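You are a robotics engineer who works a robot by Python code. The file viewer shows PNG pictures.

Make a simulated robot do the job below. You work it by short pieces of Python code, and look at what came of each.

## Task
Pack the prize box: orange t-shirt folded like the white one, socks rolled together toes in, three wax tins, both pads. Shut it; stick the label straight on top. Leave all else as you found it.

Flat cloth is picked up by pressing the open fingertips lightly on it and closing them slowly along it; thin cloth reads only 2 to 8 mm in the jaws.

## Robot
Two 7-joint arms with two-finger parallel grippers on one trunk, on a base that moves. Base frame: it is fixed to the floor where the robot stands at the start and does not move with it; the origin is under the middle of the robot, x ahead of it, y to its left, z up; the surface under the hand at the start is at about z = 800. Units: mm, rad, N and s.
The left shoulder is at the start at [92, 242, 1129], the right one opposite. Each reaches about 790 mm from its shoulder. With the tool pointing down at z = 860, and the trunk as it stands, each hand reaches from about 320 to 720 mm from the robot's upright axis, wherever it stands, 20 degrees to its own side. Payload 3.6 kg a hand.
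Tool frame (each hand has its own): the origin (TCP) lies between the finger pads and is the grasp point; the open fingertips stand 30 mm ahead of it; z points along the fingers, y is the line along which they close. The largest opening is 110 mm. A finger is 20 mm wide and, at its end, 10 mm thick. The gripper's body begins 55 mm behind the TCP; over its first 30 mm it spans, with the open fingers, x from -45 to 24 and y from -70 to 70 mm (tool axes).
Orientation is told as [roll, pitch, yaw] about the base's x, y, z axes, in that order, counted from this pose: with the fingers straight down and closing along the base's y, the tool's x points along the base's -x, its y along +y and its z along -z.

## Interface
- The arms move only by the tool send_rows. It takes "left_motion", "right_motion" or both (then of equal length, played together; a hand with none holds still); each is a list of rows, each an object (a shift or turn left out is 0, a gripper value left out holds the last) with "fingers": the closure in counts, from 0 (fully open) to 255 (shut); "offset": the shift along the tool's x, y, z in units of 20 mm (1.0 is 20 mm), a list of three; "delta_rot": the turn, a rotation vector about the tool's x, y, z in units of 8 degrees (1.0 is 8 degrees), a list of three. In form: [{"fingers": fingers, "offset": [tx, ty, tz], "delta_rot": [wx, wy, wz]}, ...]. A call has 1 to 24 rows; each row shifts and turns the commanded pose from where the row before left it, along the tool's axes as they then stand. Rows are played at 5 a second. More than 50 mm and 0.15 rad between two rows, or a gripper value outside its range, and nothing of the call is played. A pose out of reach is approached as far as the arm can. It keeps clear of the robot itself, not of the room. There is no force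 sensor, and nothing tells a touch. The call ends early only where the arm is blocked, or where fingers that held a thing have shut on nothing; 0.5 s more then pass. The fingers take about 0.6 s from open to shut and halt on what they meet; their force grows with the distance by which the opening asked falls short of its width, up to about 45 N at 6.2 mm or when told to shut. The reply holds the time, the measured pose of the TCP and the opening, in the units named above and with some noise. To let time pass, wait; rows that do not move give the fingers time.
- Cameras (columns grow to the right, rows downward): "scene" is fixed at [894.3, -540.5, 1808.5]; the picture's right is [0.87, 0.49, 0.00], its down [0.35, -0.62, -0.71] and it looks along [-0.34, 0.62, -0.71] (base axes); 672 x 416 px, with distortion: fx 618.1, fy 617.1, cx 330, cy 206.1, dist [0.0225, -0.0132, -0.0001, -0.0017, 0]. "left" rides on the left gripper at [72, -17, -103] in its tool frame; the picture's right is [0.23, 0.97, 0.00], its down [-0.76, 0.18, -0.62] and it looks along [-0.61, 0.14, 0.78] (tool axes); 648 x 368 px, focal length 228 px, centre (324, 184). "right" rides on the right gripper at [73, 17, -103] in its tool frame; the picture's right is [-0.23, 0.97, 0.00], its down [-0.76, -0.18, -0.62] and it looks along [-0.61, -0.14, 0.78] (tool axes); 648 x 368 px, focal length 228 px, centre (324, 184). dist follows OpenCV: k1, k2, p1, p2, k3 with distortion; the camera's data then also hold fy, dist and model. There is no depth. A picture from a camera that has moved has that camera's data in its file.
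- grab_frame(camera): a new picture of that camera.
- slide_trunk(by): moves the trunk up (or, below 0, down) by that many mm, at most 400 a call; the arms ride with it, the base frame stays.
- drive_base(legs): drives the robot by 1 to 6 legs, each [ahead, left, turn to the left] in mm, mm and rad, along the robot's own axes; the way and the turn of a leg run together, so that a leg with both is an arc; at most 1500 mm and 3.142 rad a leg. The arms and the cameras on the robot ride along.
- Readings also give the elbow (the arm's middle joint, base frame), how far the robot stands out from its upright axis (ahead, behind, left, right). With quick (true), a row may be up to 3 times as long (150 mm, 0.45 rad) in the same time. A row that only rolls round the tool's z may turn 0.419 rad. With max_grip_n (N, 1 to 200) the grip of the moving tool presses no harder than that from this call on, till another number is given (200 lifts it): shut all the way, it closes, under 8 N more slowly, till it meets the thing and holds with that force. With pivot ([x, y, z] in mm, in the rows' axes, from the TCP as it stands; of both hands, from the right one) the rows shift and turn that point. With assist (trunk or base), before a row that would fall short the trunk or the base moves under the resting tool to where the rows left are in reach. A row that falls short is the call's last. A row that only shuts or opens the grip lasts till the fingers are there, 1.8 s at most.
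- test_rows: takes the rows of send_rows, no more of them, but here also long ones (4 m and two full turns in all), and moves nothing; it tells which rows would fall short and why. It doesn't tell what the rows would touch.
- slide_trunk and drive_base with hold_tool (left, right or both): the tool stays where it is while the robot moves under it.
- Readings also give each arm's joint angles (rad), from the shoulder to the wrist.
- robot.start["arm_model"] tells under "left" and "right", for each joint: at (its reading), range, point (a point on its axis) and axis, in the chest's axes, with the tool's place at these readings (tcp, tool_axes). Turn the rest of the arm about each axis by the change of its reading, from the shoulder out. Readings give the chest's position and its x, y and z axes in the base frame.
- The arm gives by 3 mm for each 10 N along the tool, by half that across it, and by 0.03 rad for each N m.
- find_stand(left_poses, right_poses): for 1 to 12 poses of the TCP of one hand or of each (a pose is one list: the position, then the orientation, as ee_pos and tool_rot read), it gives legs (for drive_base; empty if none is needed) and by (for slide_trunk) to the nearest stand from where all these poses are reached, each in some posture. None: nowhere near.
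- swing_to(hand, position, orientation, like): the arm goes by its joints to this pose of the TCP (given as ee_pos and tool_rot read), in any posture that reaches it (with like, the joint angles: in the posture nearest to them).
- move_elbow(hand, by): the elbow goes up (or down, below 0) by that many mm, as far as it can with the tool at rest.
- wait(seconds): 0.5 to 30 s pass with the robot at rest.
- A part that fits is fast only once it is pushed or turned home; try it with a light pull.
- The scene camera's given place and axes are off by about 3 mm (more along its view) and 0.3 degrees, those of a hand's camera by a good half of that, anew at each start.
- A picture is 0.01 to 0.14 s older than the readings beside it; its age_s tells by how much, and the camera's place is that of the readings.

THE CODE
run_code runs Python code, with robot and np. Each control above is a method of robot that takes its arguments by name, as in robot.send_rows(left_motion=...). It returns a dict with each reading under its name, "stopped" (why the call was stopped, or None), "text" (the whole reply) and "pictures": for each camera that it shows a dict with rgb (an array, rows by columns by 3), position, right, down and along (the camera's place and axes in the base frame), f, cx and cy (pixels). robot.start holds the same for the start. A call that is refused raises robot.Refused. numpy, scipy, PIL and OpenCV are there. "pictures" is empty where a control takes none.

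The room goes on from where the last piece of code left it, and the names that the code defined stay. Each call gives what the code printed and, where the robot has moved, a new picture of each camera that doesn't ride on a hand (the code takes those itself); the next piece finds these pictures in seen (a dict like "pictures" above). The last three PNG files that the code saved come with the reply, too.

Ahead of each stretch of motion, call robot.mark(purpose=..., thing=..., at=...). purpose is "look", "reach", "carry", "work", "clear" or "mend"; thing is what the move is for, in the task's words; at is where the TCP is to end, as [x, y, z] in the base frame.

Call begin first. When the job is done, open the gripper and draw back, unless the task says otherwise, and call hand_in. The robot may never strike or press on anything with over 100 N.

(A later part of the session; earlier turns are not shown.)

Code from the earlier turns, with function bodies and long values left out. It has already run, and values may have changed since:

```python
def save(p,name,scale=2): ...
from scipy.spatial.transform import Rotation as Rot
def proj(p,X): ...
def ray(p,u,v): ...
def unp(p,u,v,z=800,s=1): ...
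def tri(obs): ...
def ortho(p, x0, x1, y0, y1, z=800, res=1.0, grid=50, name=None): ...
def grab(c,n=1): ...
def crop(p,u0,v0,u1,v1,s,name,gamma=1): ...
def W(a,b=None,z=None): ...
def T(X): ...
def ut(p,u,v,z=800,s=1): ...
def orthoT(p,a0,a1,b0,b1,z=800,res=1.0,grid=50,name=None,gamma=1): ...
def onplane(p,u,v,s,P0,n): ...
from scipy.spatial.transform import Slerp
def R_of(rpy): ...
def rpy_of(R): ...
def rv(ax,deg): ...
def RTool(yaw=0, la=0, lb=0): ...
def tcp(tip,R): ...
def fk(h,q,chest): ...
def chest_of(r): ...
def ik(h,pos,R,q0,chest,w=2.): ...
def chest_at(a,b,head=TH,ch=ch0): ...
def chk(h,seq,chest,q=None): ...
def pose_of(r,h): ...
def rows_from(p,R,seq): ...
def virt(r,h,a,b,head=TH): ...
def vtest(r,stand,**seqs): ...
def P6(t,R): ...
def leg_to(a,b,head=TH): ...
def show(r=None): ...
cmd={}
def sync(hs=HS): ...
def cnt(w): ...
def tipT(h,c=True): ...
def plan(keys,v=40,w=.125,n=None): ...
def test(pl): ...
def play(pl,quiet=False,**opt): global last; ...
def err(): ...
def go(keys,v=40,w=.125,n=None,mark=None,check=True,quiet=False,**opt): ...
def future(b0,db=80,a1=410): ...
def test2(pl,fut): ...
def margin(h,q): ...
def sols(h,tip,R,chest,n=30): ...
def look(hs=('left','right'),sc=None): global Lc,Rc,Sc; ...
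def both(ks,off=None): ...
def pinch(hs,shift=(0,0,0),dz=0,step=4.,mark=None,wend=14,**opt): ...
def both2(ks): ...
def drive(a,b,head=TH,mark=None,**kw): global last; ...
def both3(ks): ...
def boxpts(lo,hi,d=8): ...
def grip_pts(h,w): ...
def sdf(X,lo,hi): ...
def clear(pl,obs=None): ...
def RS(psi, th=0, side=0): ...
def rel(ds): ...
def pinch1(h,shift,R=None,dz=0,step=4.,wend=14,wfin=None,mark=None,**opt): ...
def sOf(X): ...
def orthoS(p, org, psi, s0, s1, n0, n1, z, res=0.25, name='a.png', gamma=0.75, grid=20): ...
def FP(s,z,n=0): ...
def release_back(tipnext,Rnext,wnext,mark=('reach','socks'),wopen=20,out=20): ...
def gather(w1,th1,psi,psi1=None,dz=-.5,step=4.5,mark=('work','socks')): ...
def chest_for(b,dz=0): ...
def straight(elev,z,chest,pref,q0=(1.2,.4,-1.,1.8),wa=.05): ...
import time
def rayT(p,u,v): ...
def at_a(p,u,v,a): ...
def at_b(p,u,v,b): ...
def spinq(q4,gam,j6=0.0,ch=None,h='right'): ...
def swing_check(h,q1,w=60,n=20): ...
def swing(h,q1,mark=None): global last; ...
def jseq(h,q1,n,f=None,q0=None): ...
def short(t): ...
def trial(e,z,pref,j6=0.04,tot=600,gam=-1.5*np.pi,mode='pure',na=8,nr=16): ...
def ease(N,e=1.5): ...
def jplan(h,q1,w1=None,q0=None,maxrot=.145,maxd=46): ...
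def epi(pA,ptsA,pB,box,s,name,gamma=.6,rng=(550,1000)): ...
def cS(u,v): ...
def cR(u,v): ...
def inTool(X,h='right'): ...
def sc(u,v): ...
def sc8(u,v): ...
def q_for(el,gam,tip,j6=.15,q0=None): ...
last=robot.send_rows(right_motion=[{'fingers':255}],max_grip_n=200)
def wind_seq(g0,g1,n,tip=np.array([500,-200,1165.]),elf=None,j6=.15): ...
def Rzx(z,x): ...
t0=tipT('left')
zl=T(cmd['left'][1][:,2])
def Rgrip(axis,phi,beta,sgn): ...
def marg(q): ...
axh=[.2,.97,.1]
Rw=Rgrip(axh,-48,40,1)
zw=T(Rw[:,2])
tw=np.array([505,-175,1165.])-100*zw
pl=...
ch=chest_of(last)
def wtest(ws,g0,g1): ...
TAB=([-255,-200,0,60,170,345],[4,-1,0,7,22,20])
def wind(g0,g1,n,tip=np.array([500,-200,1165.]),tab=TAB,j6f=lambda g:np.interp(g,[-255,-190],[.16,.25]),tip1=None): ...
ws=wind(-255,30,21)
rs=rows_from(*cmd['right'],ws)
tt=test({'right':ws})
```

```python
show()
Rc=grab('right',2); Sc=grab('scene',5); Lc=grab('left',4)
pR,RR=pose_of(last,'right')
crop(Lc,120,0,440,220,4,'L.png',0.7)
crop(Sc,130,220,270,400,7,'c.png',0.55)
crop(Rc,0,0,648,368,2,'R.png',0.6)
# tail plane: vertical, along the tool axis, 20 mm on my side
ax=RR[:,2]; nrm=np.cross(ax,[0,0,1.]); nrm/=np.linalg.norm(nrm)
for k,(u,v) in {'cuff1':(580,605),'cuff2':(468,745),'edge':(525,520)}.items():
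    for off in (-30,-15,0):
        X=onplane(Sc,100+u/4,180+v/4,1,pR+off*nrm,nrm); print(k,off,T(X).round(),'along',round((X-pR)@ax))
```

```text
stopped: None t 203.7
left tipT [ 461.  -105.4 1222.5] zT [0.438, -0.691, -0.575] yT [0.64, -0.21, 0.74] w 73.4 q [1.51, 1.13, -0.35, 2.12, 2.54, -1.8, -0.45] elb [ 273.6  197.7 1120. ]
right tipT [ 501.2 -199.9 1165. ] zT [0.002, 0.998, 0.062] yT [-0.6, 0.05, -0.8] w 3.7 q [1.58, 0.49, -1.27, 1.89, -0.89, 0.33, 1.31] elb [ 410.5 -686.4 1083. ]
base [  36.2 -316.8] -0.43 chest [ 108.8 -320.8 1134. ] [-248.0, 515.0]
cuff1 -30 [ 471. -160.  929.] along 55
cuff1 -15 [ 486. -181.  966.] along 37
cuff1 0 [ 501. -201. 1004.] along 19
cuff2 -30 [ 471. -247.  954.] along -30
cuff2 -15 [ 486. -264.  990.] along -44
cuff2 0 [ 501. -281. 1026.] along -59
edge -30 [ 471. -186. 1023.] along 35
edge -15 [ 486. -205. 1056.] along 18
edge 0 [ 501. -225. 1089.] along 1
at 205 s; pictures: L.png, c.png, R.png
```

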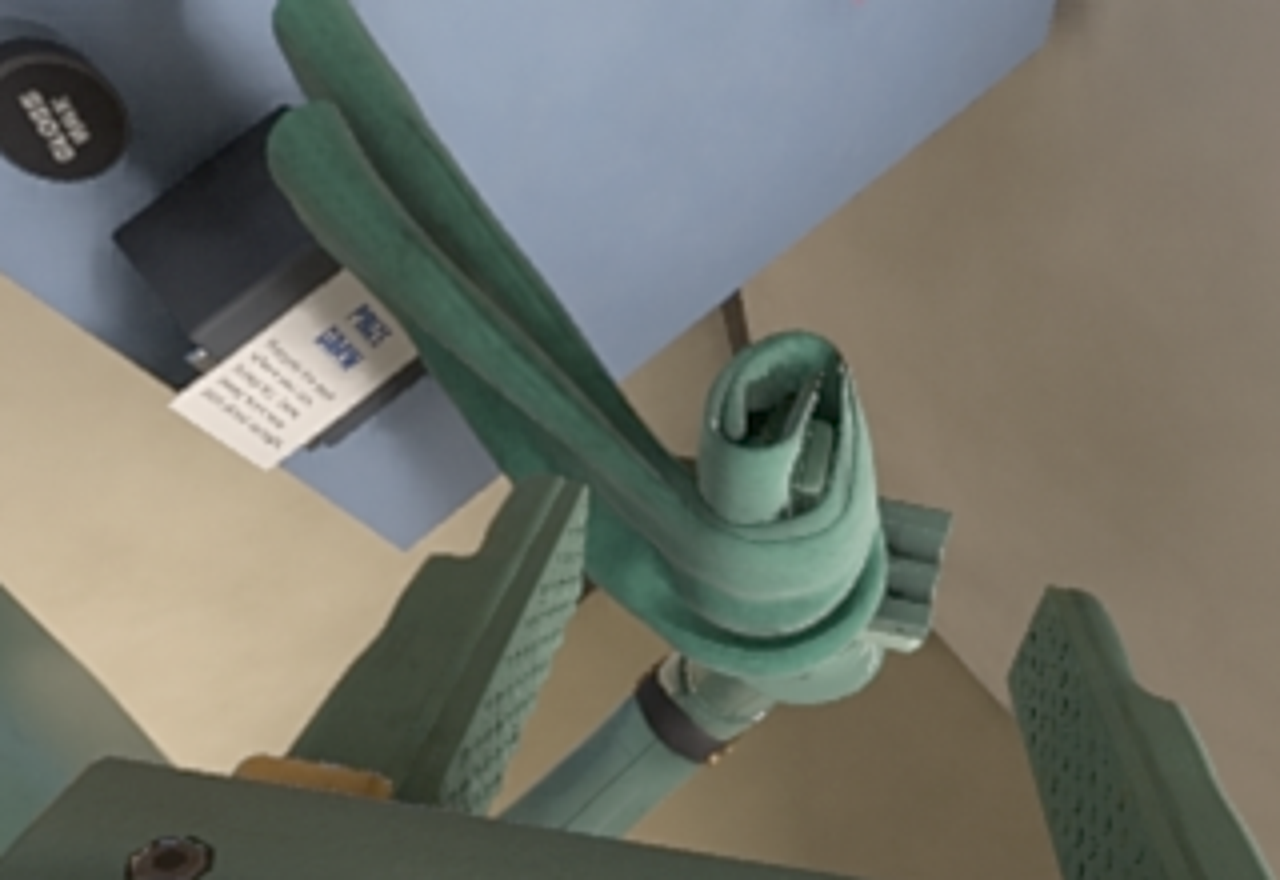

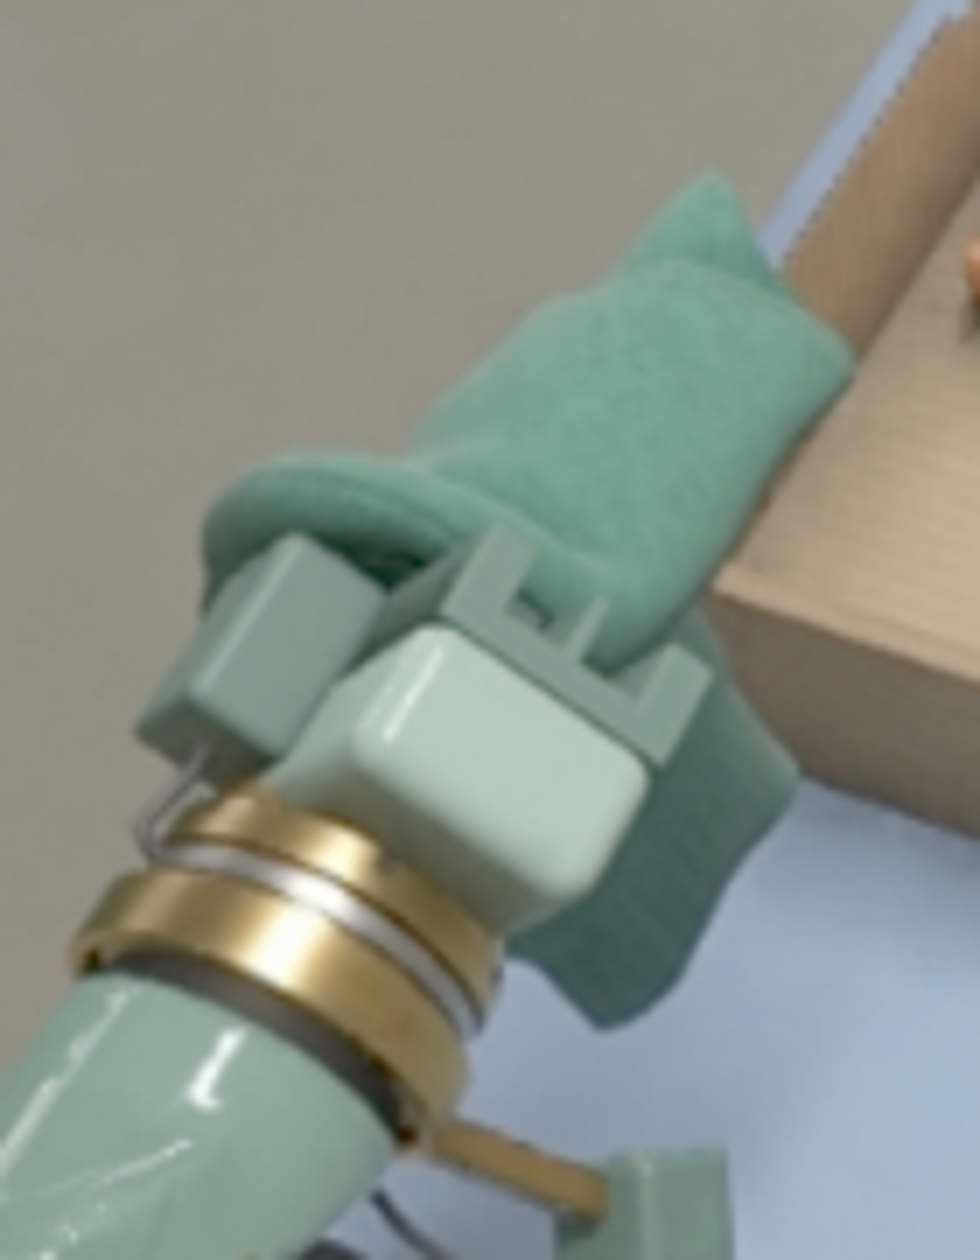

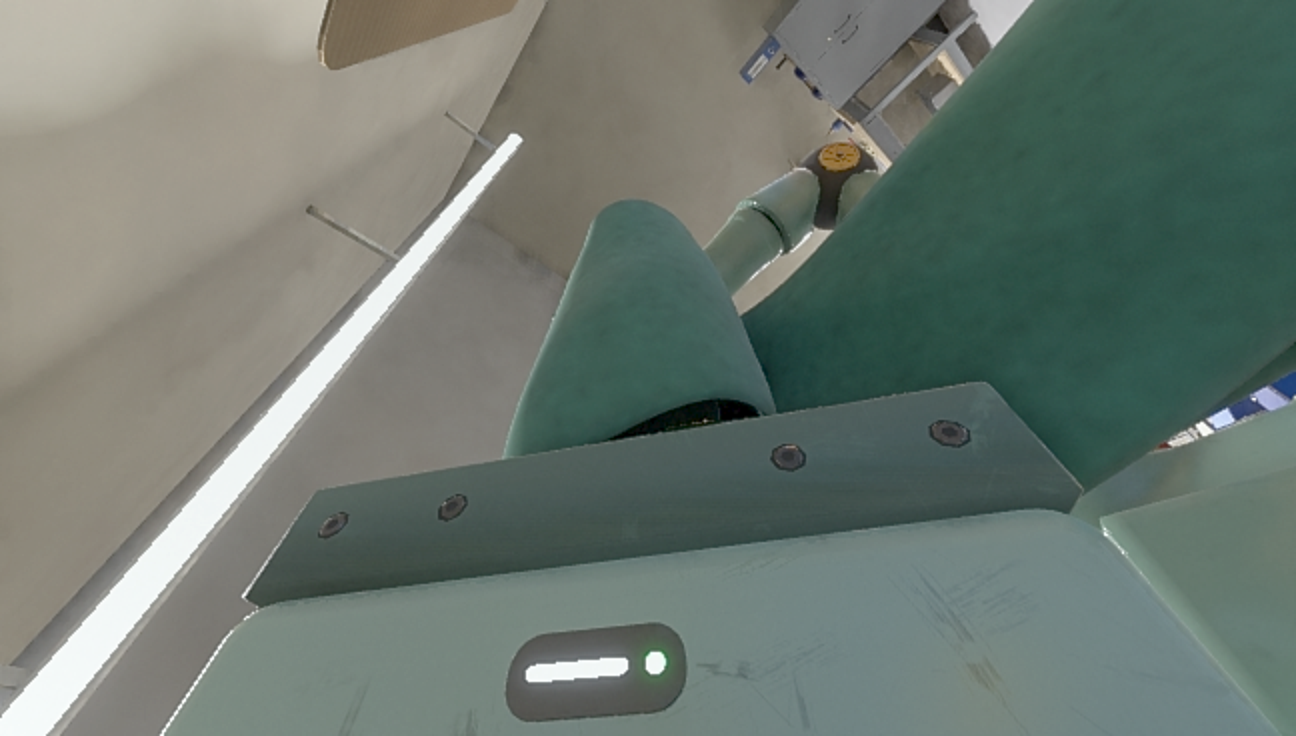

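```python
ch=chest_of(last); qnow=np.array(last['right_joint angles'])
for nm,tab in (('A',([30,80,200,345],[3.5,0,2,10])),('B',([30,80,200,345],[3.5,0,0,2])),('C',([30,100,345],[3.5,3,18]))):
    for j6 in (.25,.33,.42):
        ws=[]
        for g in np.linspace(30,350,17)[1:]:
            P_,R_,_=fk('right',q_for(np.interp(g,*tab),g,np.array([500,-200,1165.]),np.interp(g,[30,80],[.25,j6])),ch); ws.append((P_,R_,None))
        u=T(ws[-1][1][:,2])
        print(nm,j6,wtest(ws,30,350),'az end',round(np.degrees(np.arctan2(u[1],u[0]))))
```

```text
A 0.25 (343, 'joint 5, 7 at its end ', '2.0') az end 76
A 0.33 (342, 'joint 5, 7 at its end ', '2.0') az end 73
A 0.42 (342, 'joint 5, 7 at its end ', '2.0') az end 71
B 0.25 (330, 'joint 5, 7 at its end ', '1.0') az end 76
B 0.33 (330, 'joint 5, 7 at its end ', '1.0') az end 74
B 0.42 (329, 'joint 5, 7 at its end ', '1.0') az end 71
C 0.25 OK az end 73
C 0.33 OK az end 71
C 0.42 OK az end 68
at 205 s; pictures: scene
```

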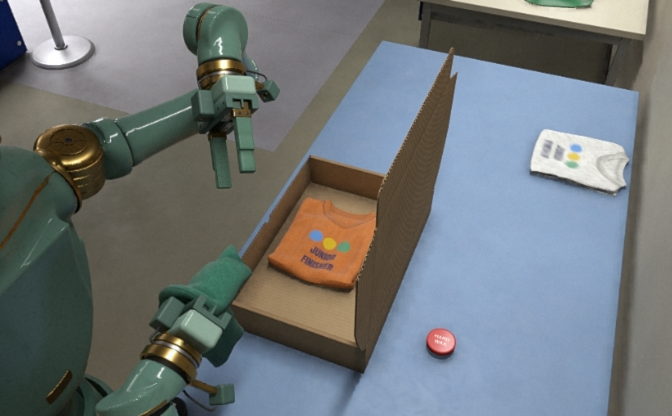

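```python
ws=wind(30,328,22,tab=([30,80,220,328],[3.5,-2,-1,6]),j6f=lambda g:np.interp(g,[30,80],[.25,.3]))
tt=test({'right':ws}); print(tt)
if 'every row' in tt:
    robot.mark(purpose='work',thing='socks: roll up to the cuffs',at=[round(float(x),1) for x in ws[-1][0]])
    play({'right':ws},quick=True)
    time.sleep(.5)
    Rc=grab('right',2); Sc=grab('scene',4); Lc=grab('left',3)
    crop(Rc,0,0,648,368,2,'R.png',0.6)
    crop(Lc,160,0,440,220,5,'L.png',0.7)
    crop(Sc,130,220,270,400,7,'c.png',0.55)
```

```text
every row is in reach
rows 22
stopped: None t 210.8
left tipT [ 460.8 -105.4 1222.7] zT [0.438, -0.691, -0.575] yT [0.64, -0.21, 0.74] w 73.4 q [1.49, 1.12, -0.33, 2.12, 2.53, -1.81, -0.44] elb [ 275.6  196.5 1118. ]
right tipT [ 501.3 -200.2 1165.1] zT [0.265, 0.959, 0.105] yT [0.39, -0.01, -0.92] w 3.7 q [1.78, 0.54, -1.55, 2.1, 2.76, 0.31, 2.99] elb [ 409.2 -698.1 1135.9]
base [  36.2 -316.8] -0.43 chest [ 108.5 -321.  1135.4] [-248.0, 515.0]
 err left [-0.3  0.5  0.3] [-0.0, 0.002, -0.0]
 err right [ 1.3 -0.2  0.1] [0.001, 0.002, -0.005]
at 212 s; pictures: scene, R.png, L.png, c.png
```

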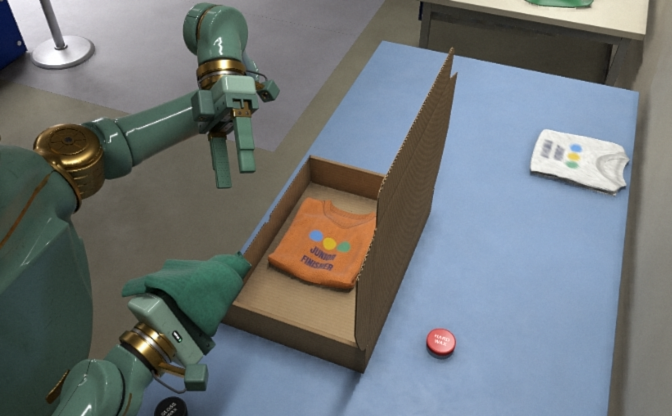

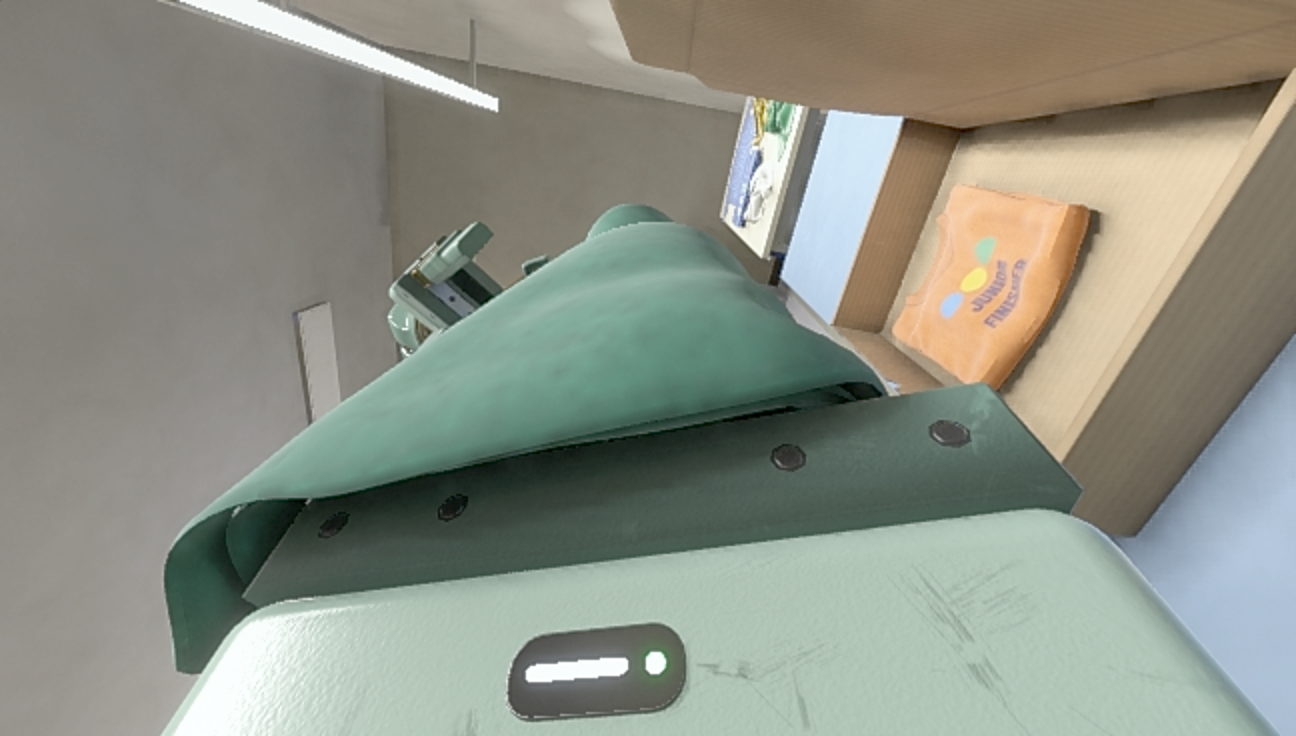

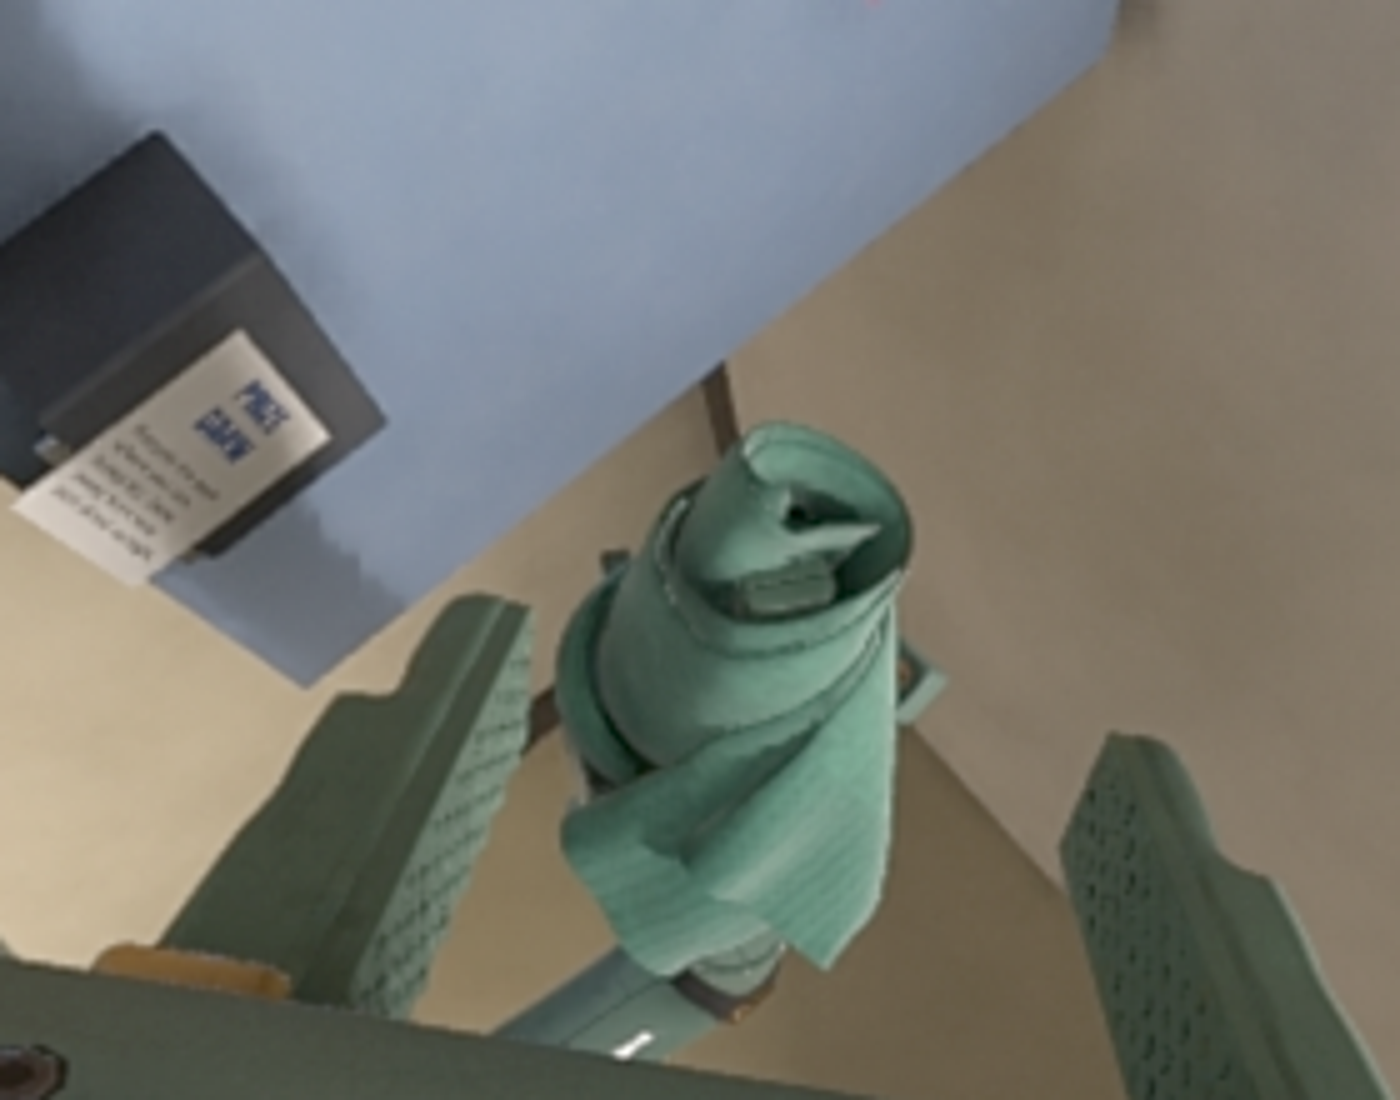

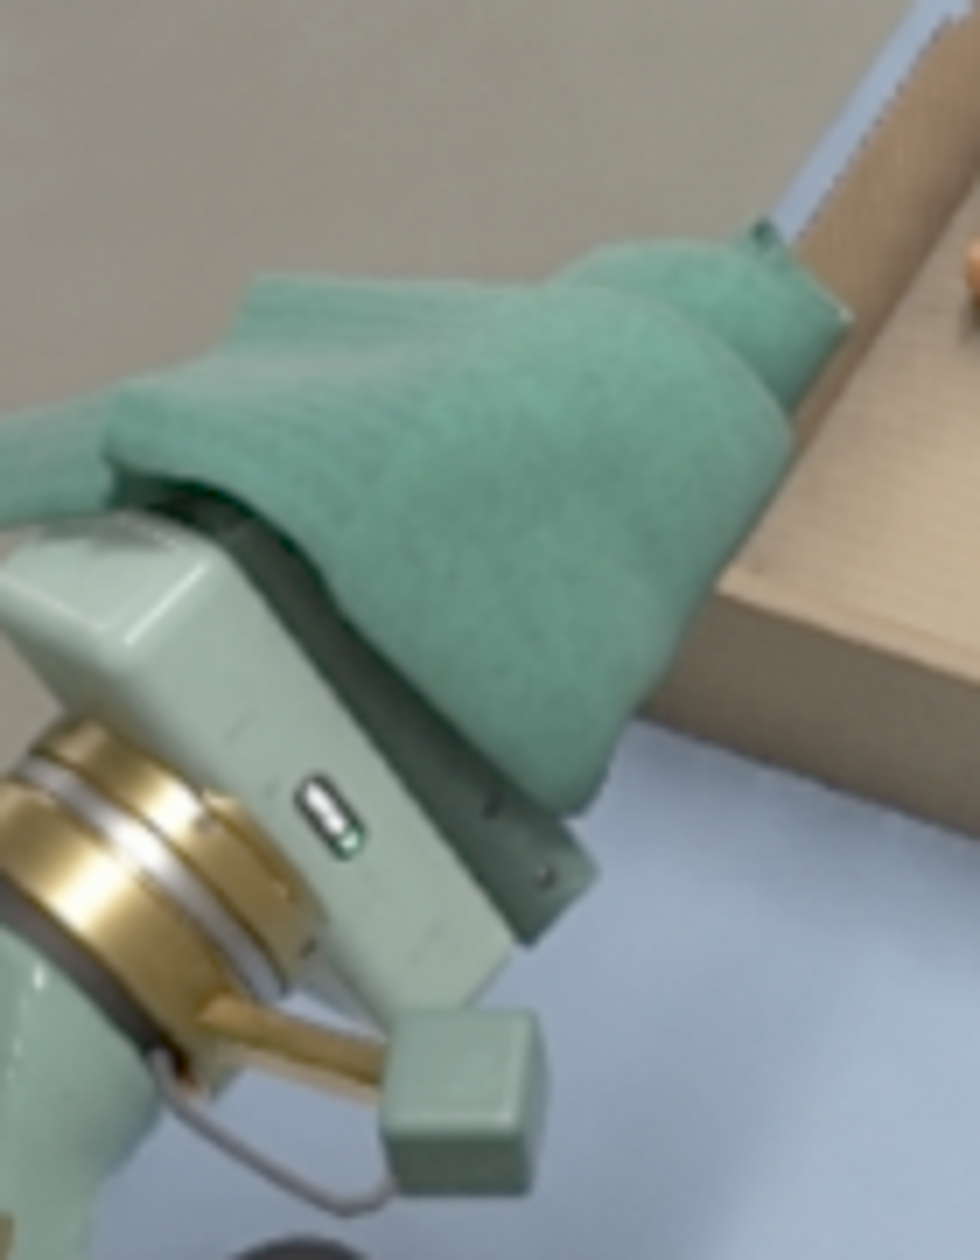

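```python
ch=chest_of(last); qnow=np.array(last['right_joint angles'])
ws=wind(328,-150,24,tab=([-150,-50,150,328],[-18,-20,-10,6]),j6f=lambda g:np.interp(g,[0,328],[.27,.3]))
rs=rows_from(*cmd['right'],ws); print(max(np.linalg.norm(r['delta_rot']) for r in rs)*8)
print(test({'right':ws}))
for g,e in ((-150,-18),(-60,-23),(30,-20),(120,-6),(320,0)):
    qq=q_for(e,g,np.array([500,-200,1165.]),.27); P_,R_,pp=fk('right',qq,ch); u=T(R_[:,2])
    print(g,e,qq.round(2).tolist(),'az',round(np.degrees(np.arctan2(u[1],u[0]))),'elb',T(pp[3]).round())
```

```text
21.93491977865283
every row is in reach
-150 -18 [2.2, 0.49, -1.73, 1.93, -1.1, 0.27, -1.15] az 82 elb [ 391. -685. 1247.]
-60 -23 [2.44, 0.41, -1.97, 1.87, -0.23, 0.27, -0.25] az 83 elb [ 366. -663. 1307.]
30 -20 [2.52, 0.37, -2.11, 1.89, 0.56, 0.27, 0.59] az 83 elb [ 356. -654. 1325.]
120 -6 [2.27, 0.47, -1.97, 1.95, 1.2, 0.27, 1.26] az 85 elb [ 386. -682. 1260.]
320 0 [1.99, 0.54, -1.69, 2.09, 2.8, 0.27, 2.94] az 75 elb [ 403. -698. 1189.]
at 215 s; pictures: scene
```

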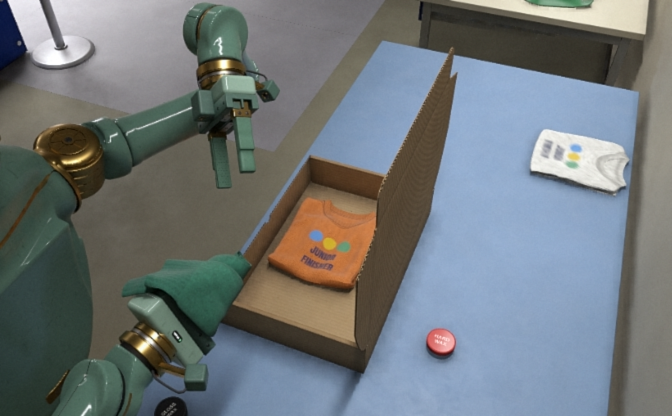

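```python
robot.mark(purpose='mend',thing='socks: unwind the skewed turns',at=[round(float(x),1) for x in ws[-1][0]])
play({'right':ws},quick=True)
time.sleep(.8)
def look3():
    global Rc,Sc,Lc
    Rc=grab('right',2); Sc=grab('scene',4); Lc=grab('left',3)
    crop(Rc,0,0,648,368,2,'R.png',0.6)
    crop(Lc,120,0,440,220,4,'L.png',0.7)
    crop(Sc,120,220,290,416,6,'c.png',0.55)
look3()
```

```text
rows 24
stopped: None t 220.5
left tipT [ 460.7 -105.3 1222.7] zT [0.438, -0.691, -0.575] yT [0.64, -0.21, 0.74] w 73.4 q [1.49, 1.12, -0.33, 2.12, 2.54, -1.81, -0.44] elb [ 276.7  196.3 1117.9]
right tipT [ 500.3 -200.  1164.5] zT [0.133, 0.943, -0.305] yT [0.65, 0.15, 0.75] w 3.7 q [2.19, 0.49, -1.72, 1.93, -1.11, 0.27, -1.15] elb [ 391.6 -685.8 1244. ]
base [  36.2 -316.8] -0.43 chest [ 108.4 -320.9 1134.7] [-248.0, 515.0]
 err left [-0.4  0.6  0.3] [-0.0, 0.002, -0.0]
 err right [ 0.3  0.  -0.5] [0.004, -0.002, 0.002]
at 222 s; pictures: scene, R.png, L.png, c.png
```

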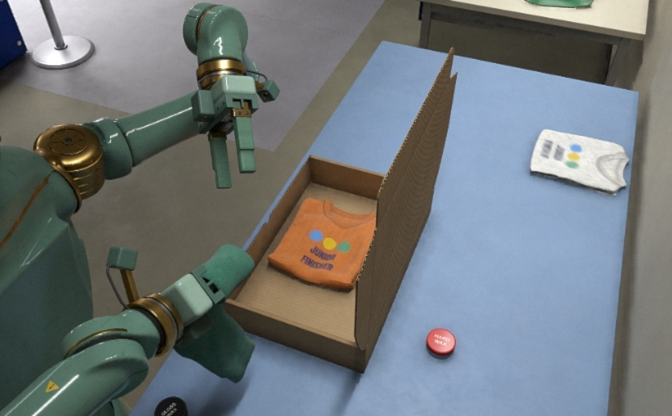

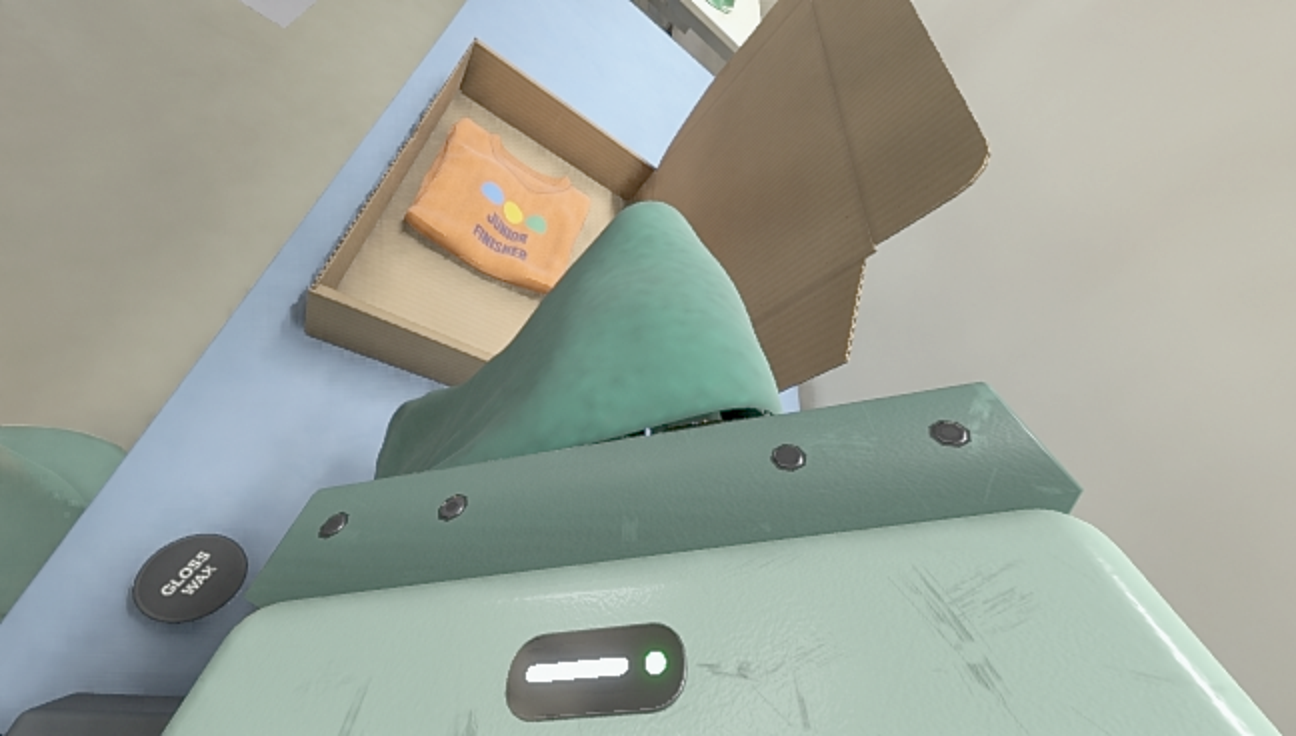

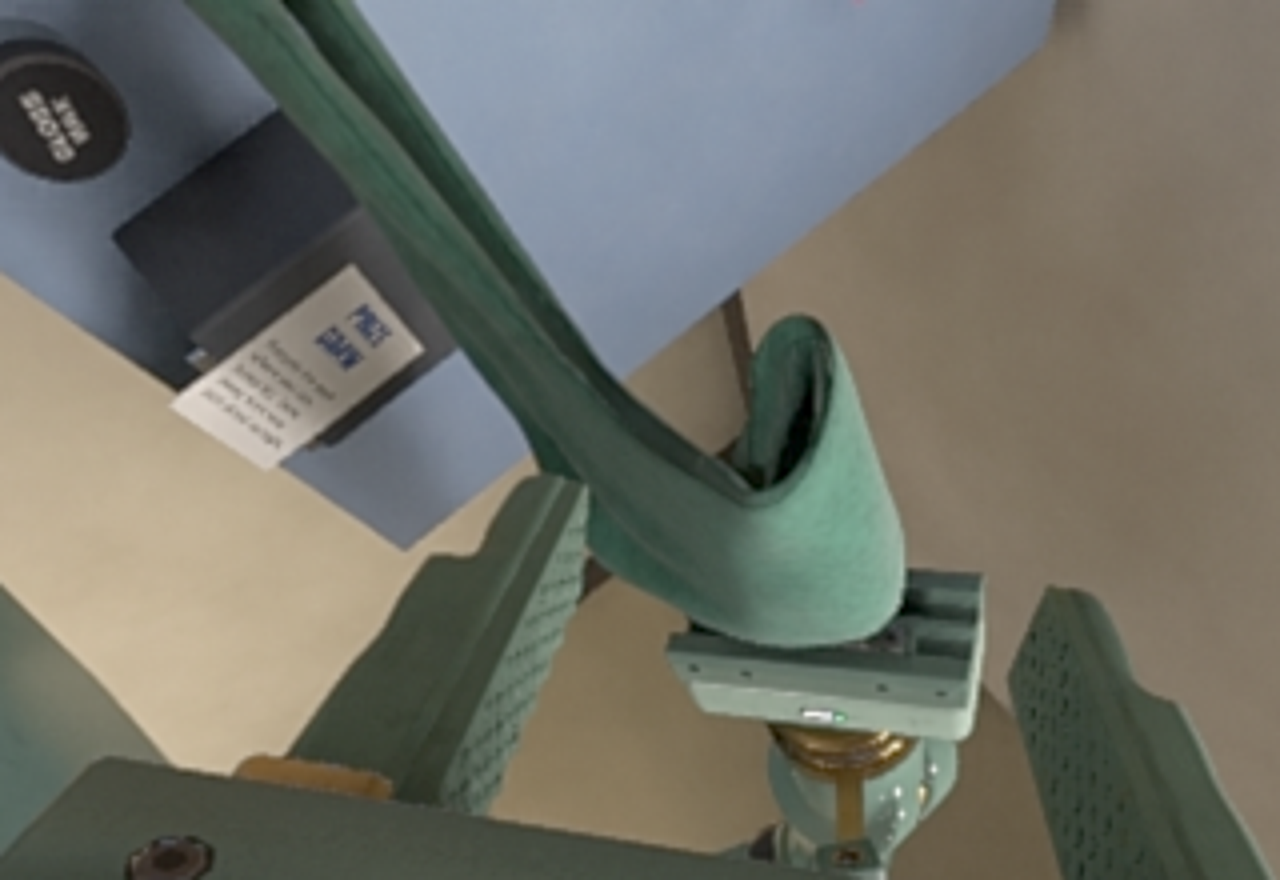

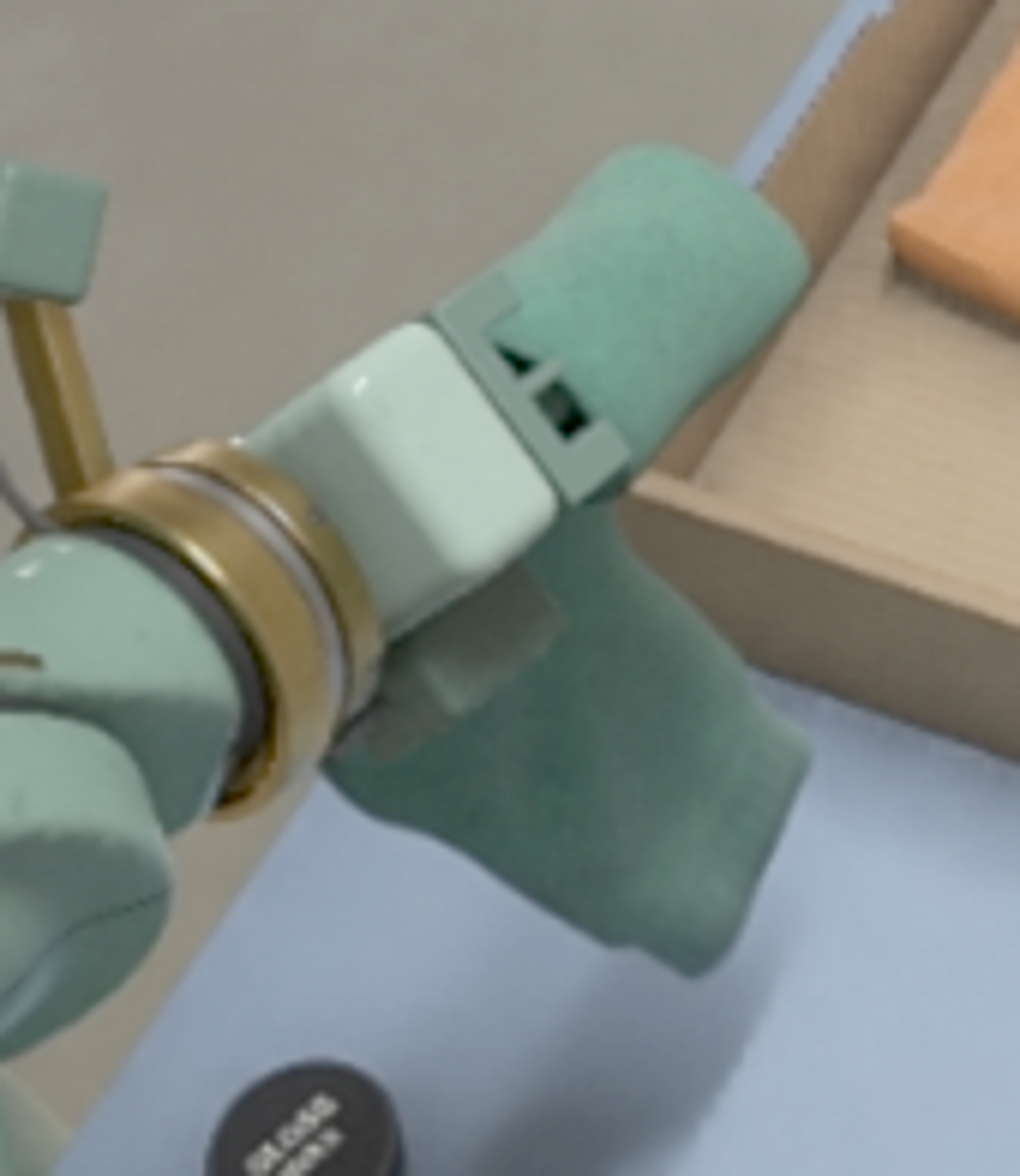

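```python
def tailpts(D,u0=120,v0=220,s=6,offs=(-25,-12)):
    pR,RR=pose_of(last,'right'); ax=RR[:,2]; nrm=np.cross(ax,[0,0,1.]); nrm/=np.linalg.norm(nrm); dn=np.cross(ax,nrm); dn*=-np.sign(dn[2])
    for k,(u,v) in D.items():
        o=[]
        for off in offs:
            X=onplane(Sc,u0+u/s,v0+v/s,1,pR+off*nrm,nrm); o.append((round((X-pR)@ax),round((X-pR)@dn)))
        print(k,'(along,down)',o)
tailpts({'cuff_tip':(808,750),'cuff_wr':(695,975),'heel':(325,770),'leg_out':(440,840),'instep':(620,520),'leg_in':(690,630)},offs=(-35,-20,-5))
pR,RR=pose_of(last,'right')
for uv in ((650,425),(740,408),(650,202)):
    print(uv,[inTool(onplane(Rc,*uv,2,pR+x*RR[:,0],RR[:,0])).round().tolist() for x in (12,18,24)])
```

```text
cuff_tip (along,down) [(174, 273), (148, 246), (123, 218)]
cuff_wr (along,down) [(126, 325), (102, 296), (78, 266)]
heel (along,down) [(-41, 122), (-59, 100), (-77, 78)]
leg_out (along,down) [(3, 177), (-17, 153), (-36, 129)]
instep (along,down) [(67, 118), (45, 96), (23, 74)]
leg_in (along,down) [(104, 179), (81, 155), (58, 131)]
(650, 425) [[12.0, 3.0, -42.0], [18.0, 5.0, -48.0], [24.0, 6.0, -54.0]]
(740, 408) [[12.0, 20.0, -42.0], [18.0, 20.0, -48.0], [24.0, 20.0, -54.0]]
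(650, 202) [[12.0, 3.0, 81.0], [18.0, 5.0, 63.0], [24.0, 6.0, 44.0]]
at 222 s; pictures: none, as the robot has not moved
```

```python
ch=chest_of(last); qnow=np.array(last['right_joint angles'])
TAB2=([-150,-90,0,90,160,330],[-18,-25,-24,-12,-2,6])
best=None
for j6 in (.27,.35,.45):
    ws=[]
    for g in np.linspace(-150,335,25)[1:]:
        P_,R_,_=fk('right',q_for(np.interp(g,*TAB2),g,np.array([500,-200,1165.]),np.interp(g,[-150,-90],[.27,j6])),ch); ws.append((P_,R_,None))
    r=wtest(ws,-150,335); print(j6,r)
    if best is None and (r=='OK' or r[0]>=322): best=j6
print(best)
if best:
    j6f=lambda g:np.interp(g,[-150,-90],[.27,best])
    ws=wind(-150,100,19,tab=TAB2,j6f=j6f)
    robot.mark(purpose='work',thing='socks: roll from the toes',at=[round(float(x),1) for x in ws[-1][0]])
    play({'right':ws},quick=True); time.sleep(.5); look3()
```

```text
0.27 OK
0.35 OK
0.45 OK
0.27
rows 19
stopped: None t 230.3
left tipT [ 460.9 -105.3 1222.6] zT [0.438, -0.691, -0.575] yT [0.64, -0.21, 0.74] w 73.4 q [1.5, 1.12, -0.33, 2.12, 2.54, -1.82, -0.44] elb [ 276.7  196.3 1117.9]
right tipT [ 501.1 -200.8 1164.8] zT [0.099, 0.978, -0.181] yT [-0.93, 0.16, 0.34] w 3.7 q [2.32, 0.47, -1.97, 1.94, 0.9, 0.21, 1.31] elb [ 380.  -680.5 1271.9]
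base [  36.2 -316.8] -0.43 chest [ 108.7 -321.  1134.4] [-248.0, 515.0]
 err left [-0.2  0.6  0.2] [-0.0, 0.002, -0.0]
 err right [ 1.1 -0.8 -0.2] [0.002, -0.0, 0.001]
at 231 s; pictures: scene, R.png, L.png, c.png
```

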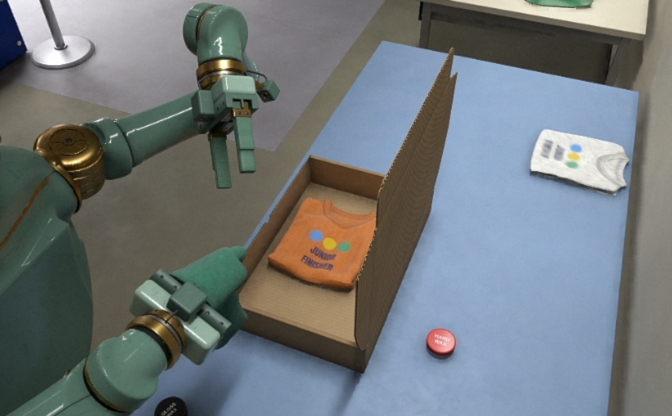

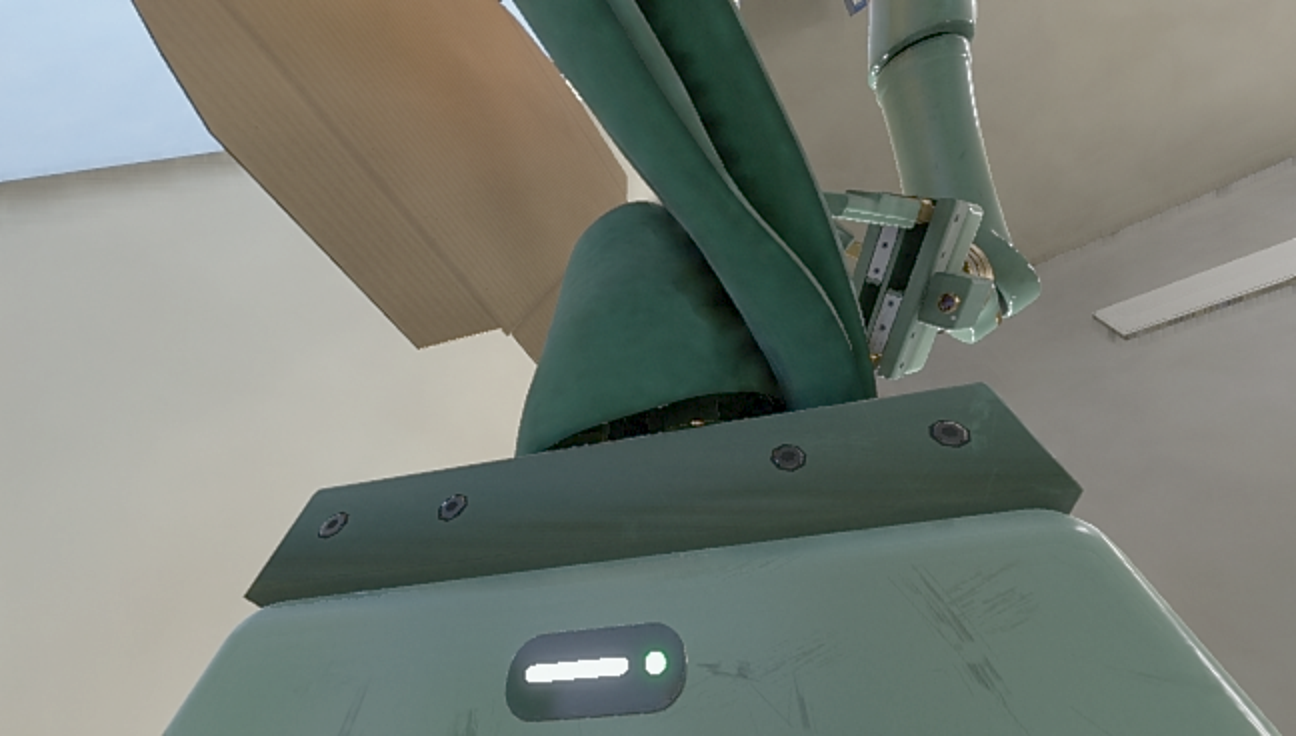

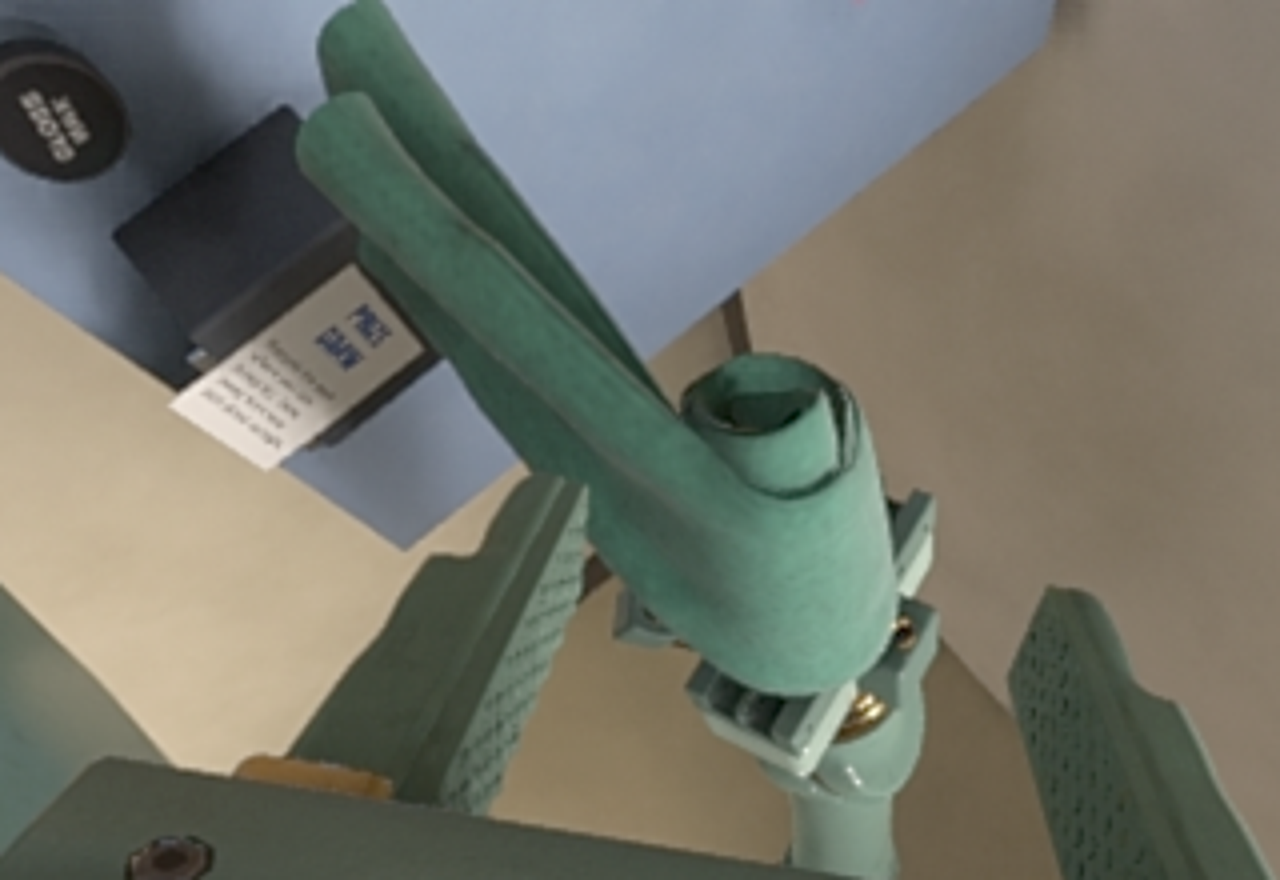

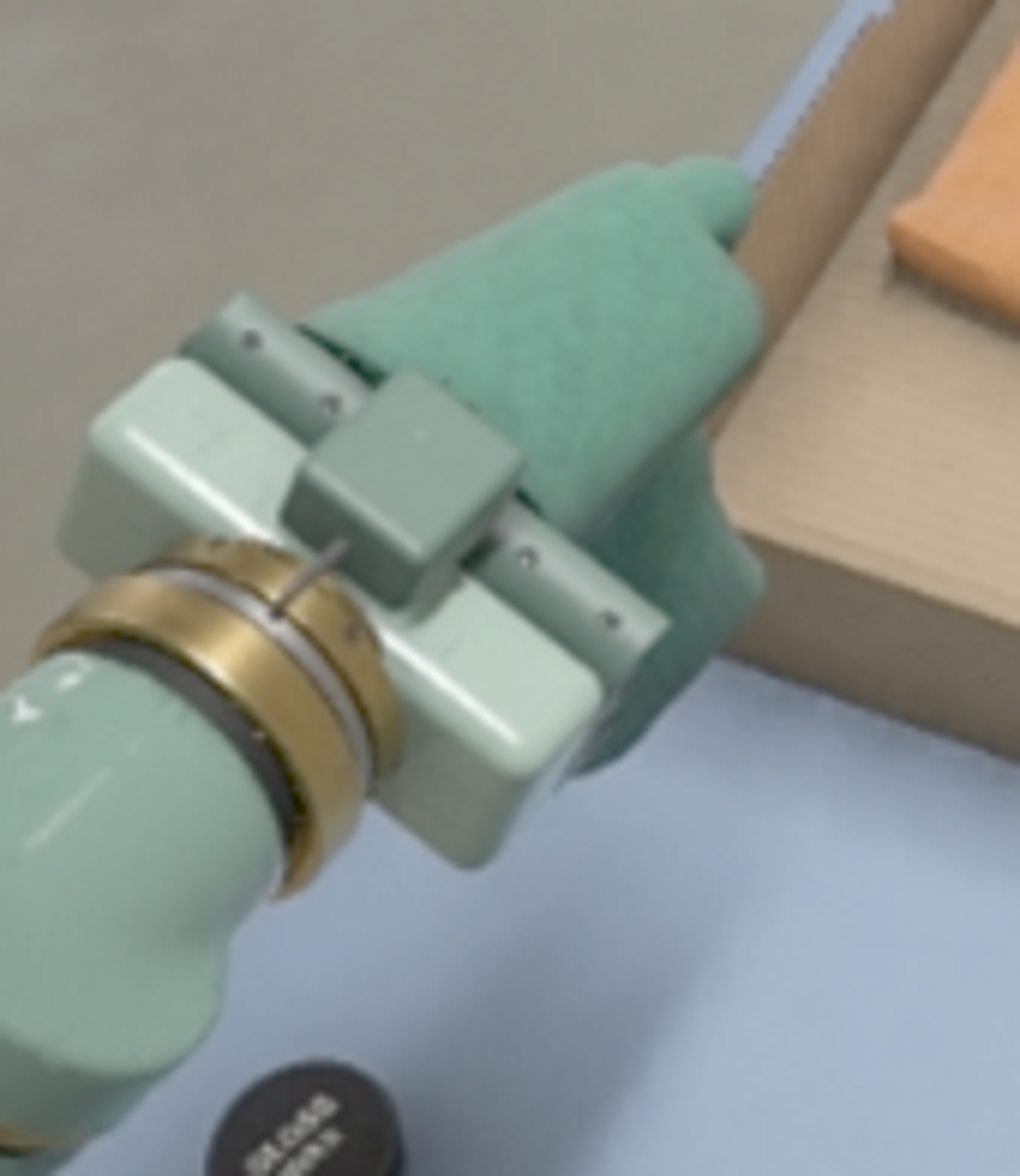

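```python
tailpts({'cuff_tip':(765,575),'cuff_wr':(590,772),'leg_in':(705,440)},offs=(-35,-22,-10))
X,r=tri([(Sc,120+765/6,220+575/6,1),(Lc,120+335/4,25/4,1)]); pR,RR=pose_of(last,'right'); print(T(X),r,(X-pR)@RR[:,2])
X,r=tri([(Sc,120+745/6,220+175/6,1),(Lc,120+815/4,392/4,1)]); print('core end',T(X),r,inTool(X))
X,r=tri([(Sc,120+650/6,220+165/6,1),(Lc,120+790/4,497/4,1)]); print('outer end',T(X),r,inTool(X))
```

```text
cuff_tip (along,down) [(118, 197), (98, 173), (80, 150)]
cuff_wr (along,down) [(38, 199), (21, 174), (5, 152)]
leg_in (along,down) [(90, 122), (71, 100), (53, 80)]
[ 480.7 -171.9  995.1] [4.7 7.3] 87.01271312144702
core end [ 503.4 -173.3 1165.6] [0.6 0.8] [-5.3  2.5 56.9]
outer end [ 486.  -187.2 1176.8] [0.8 1.1] [-7.4 20.3 39.5]
at 231 s; pictures: none, as the robot has not moved
```

```python
ch=chest_of(last); qnow=np.array(last['right_joint angles'])
ws=wind(100,328,17,tab=([100,160,250,328],[-10.5,-2,0,6]),j6f=lambda g:.27)
tt=test({'right':ws}); print(tt)
if 'every row' in tt:
    robot.mark(purpose='work',thing='socks: roll up to the cuffs',at=[round(float(x),1) for x in ws[-1][0]])
    play({'right':ws},quick=True); time.sleep(.5); look3()
```

```text
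every row is in reach
rows 17
stopped: None t 234.5
left tipT [ 460.8 -105.3 1222.6] zT [0.438, -0.691, -0.575] yT [0.64, -0.21, 0.74] w 73.4 q [1.49, 1.12, -0.33, 2.12, 2.54, -1.81, -0.44] elb [ 276.7  196.3 1117.9]
right tipT [ 500.6 -200.4 1164.8] zT [0.248, 0.963, 0.109] yT [0.41, -0.0, -0.91] w 3.4 q [1.75, 0.54, -1.51, 2.09, 2.82, 0.27, 2.92] elb [ 408.8 -699.3 1126.8]
base [  36.2 -316.8] -0.43 chest [ 108.6 -320.9 1134.5] [-248.0, 515.0]
 err left [-0.3  0.6  0.2] [-0.0, 0.002, -0.0]
 err right [ 0.6 -0.4 -0.2] [0.004, 0.001, -0.002]
at 236 s; pictures: scene, R.png, L.png, c.png
```

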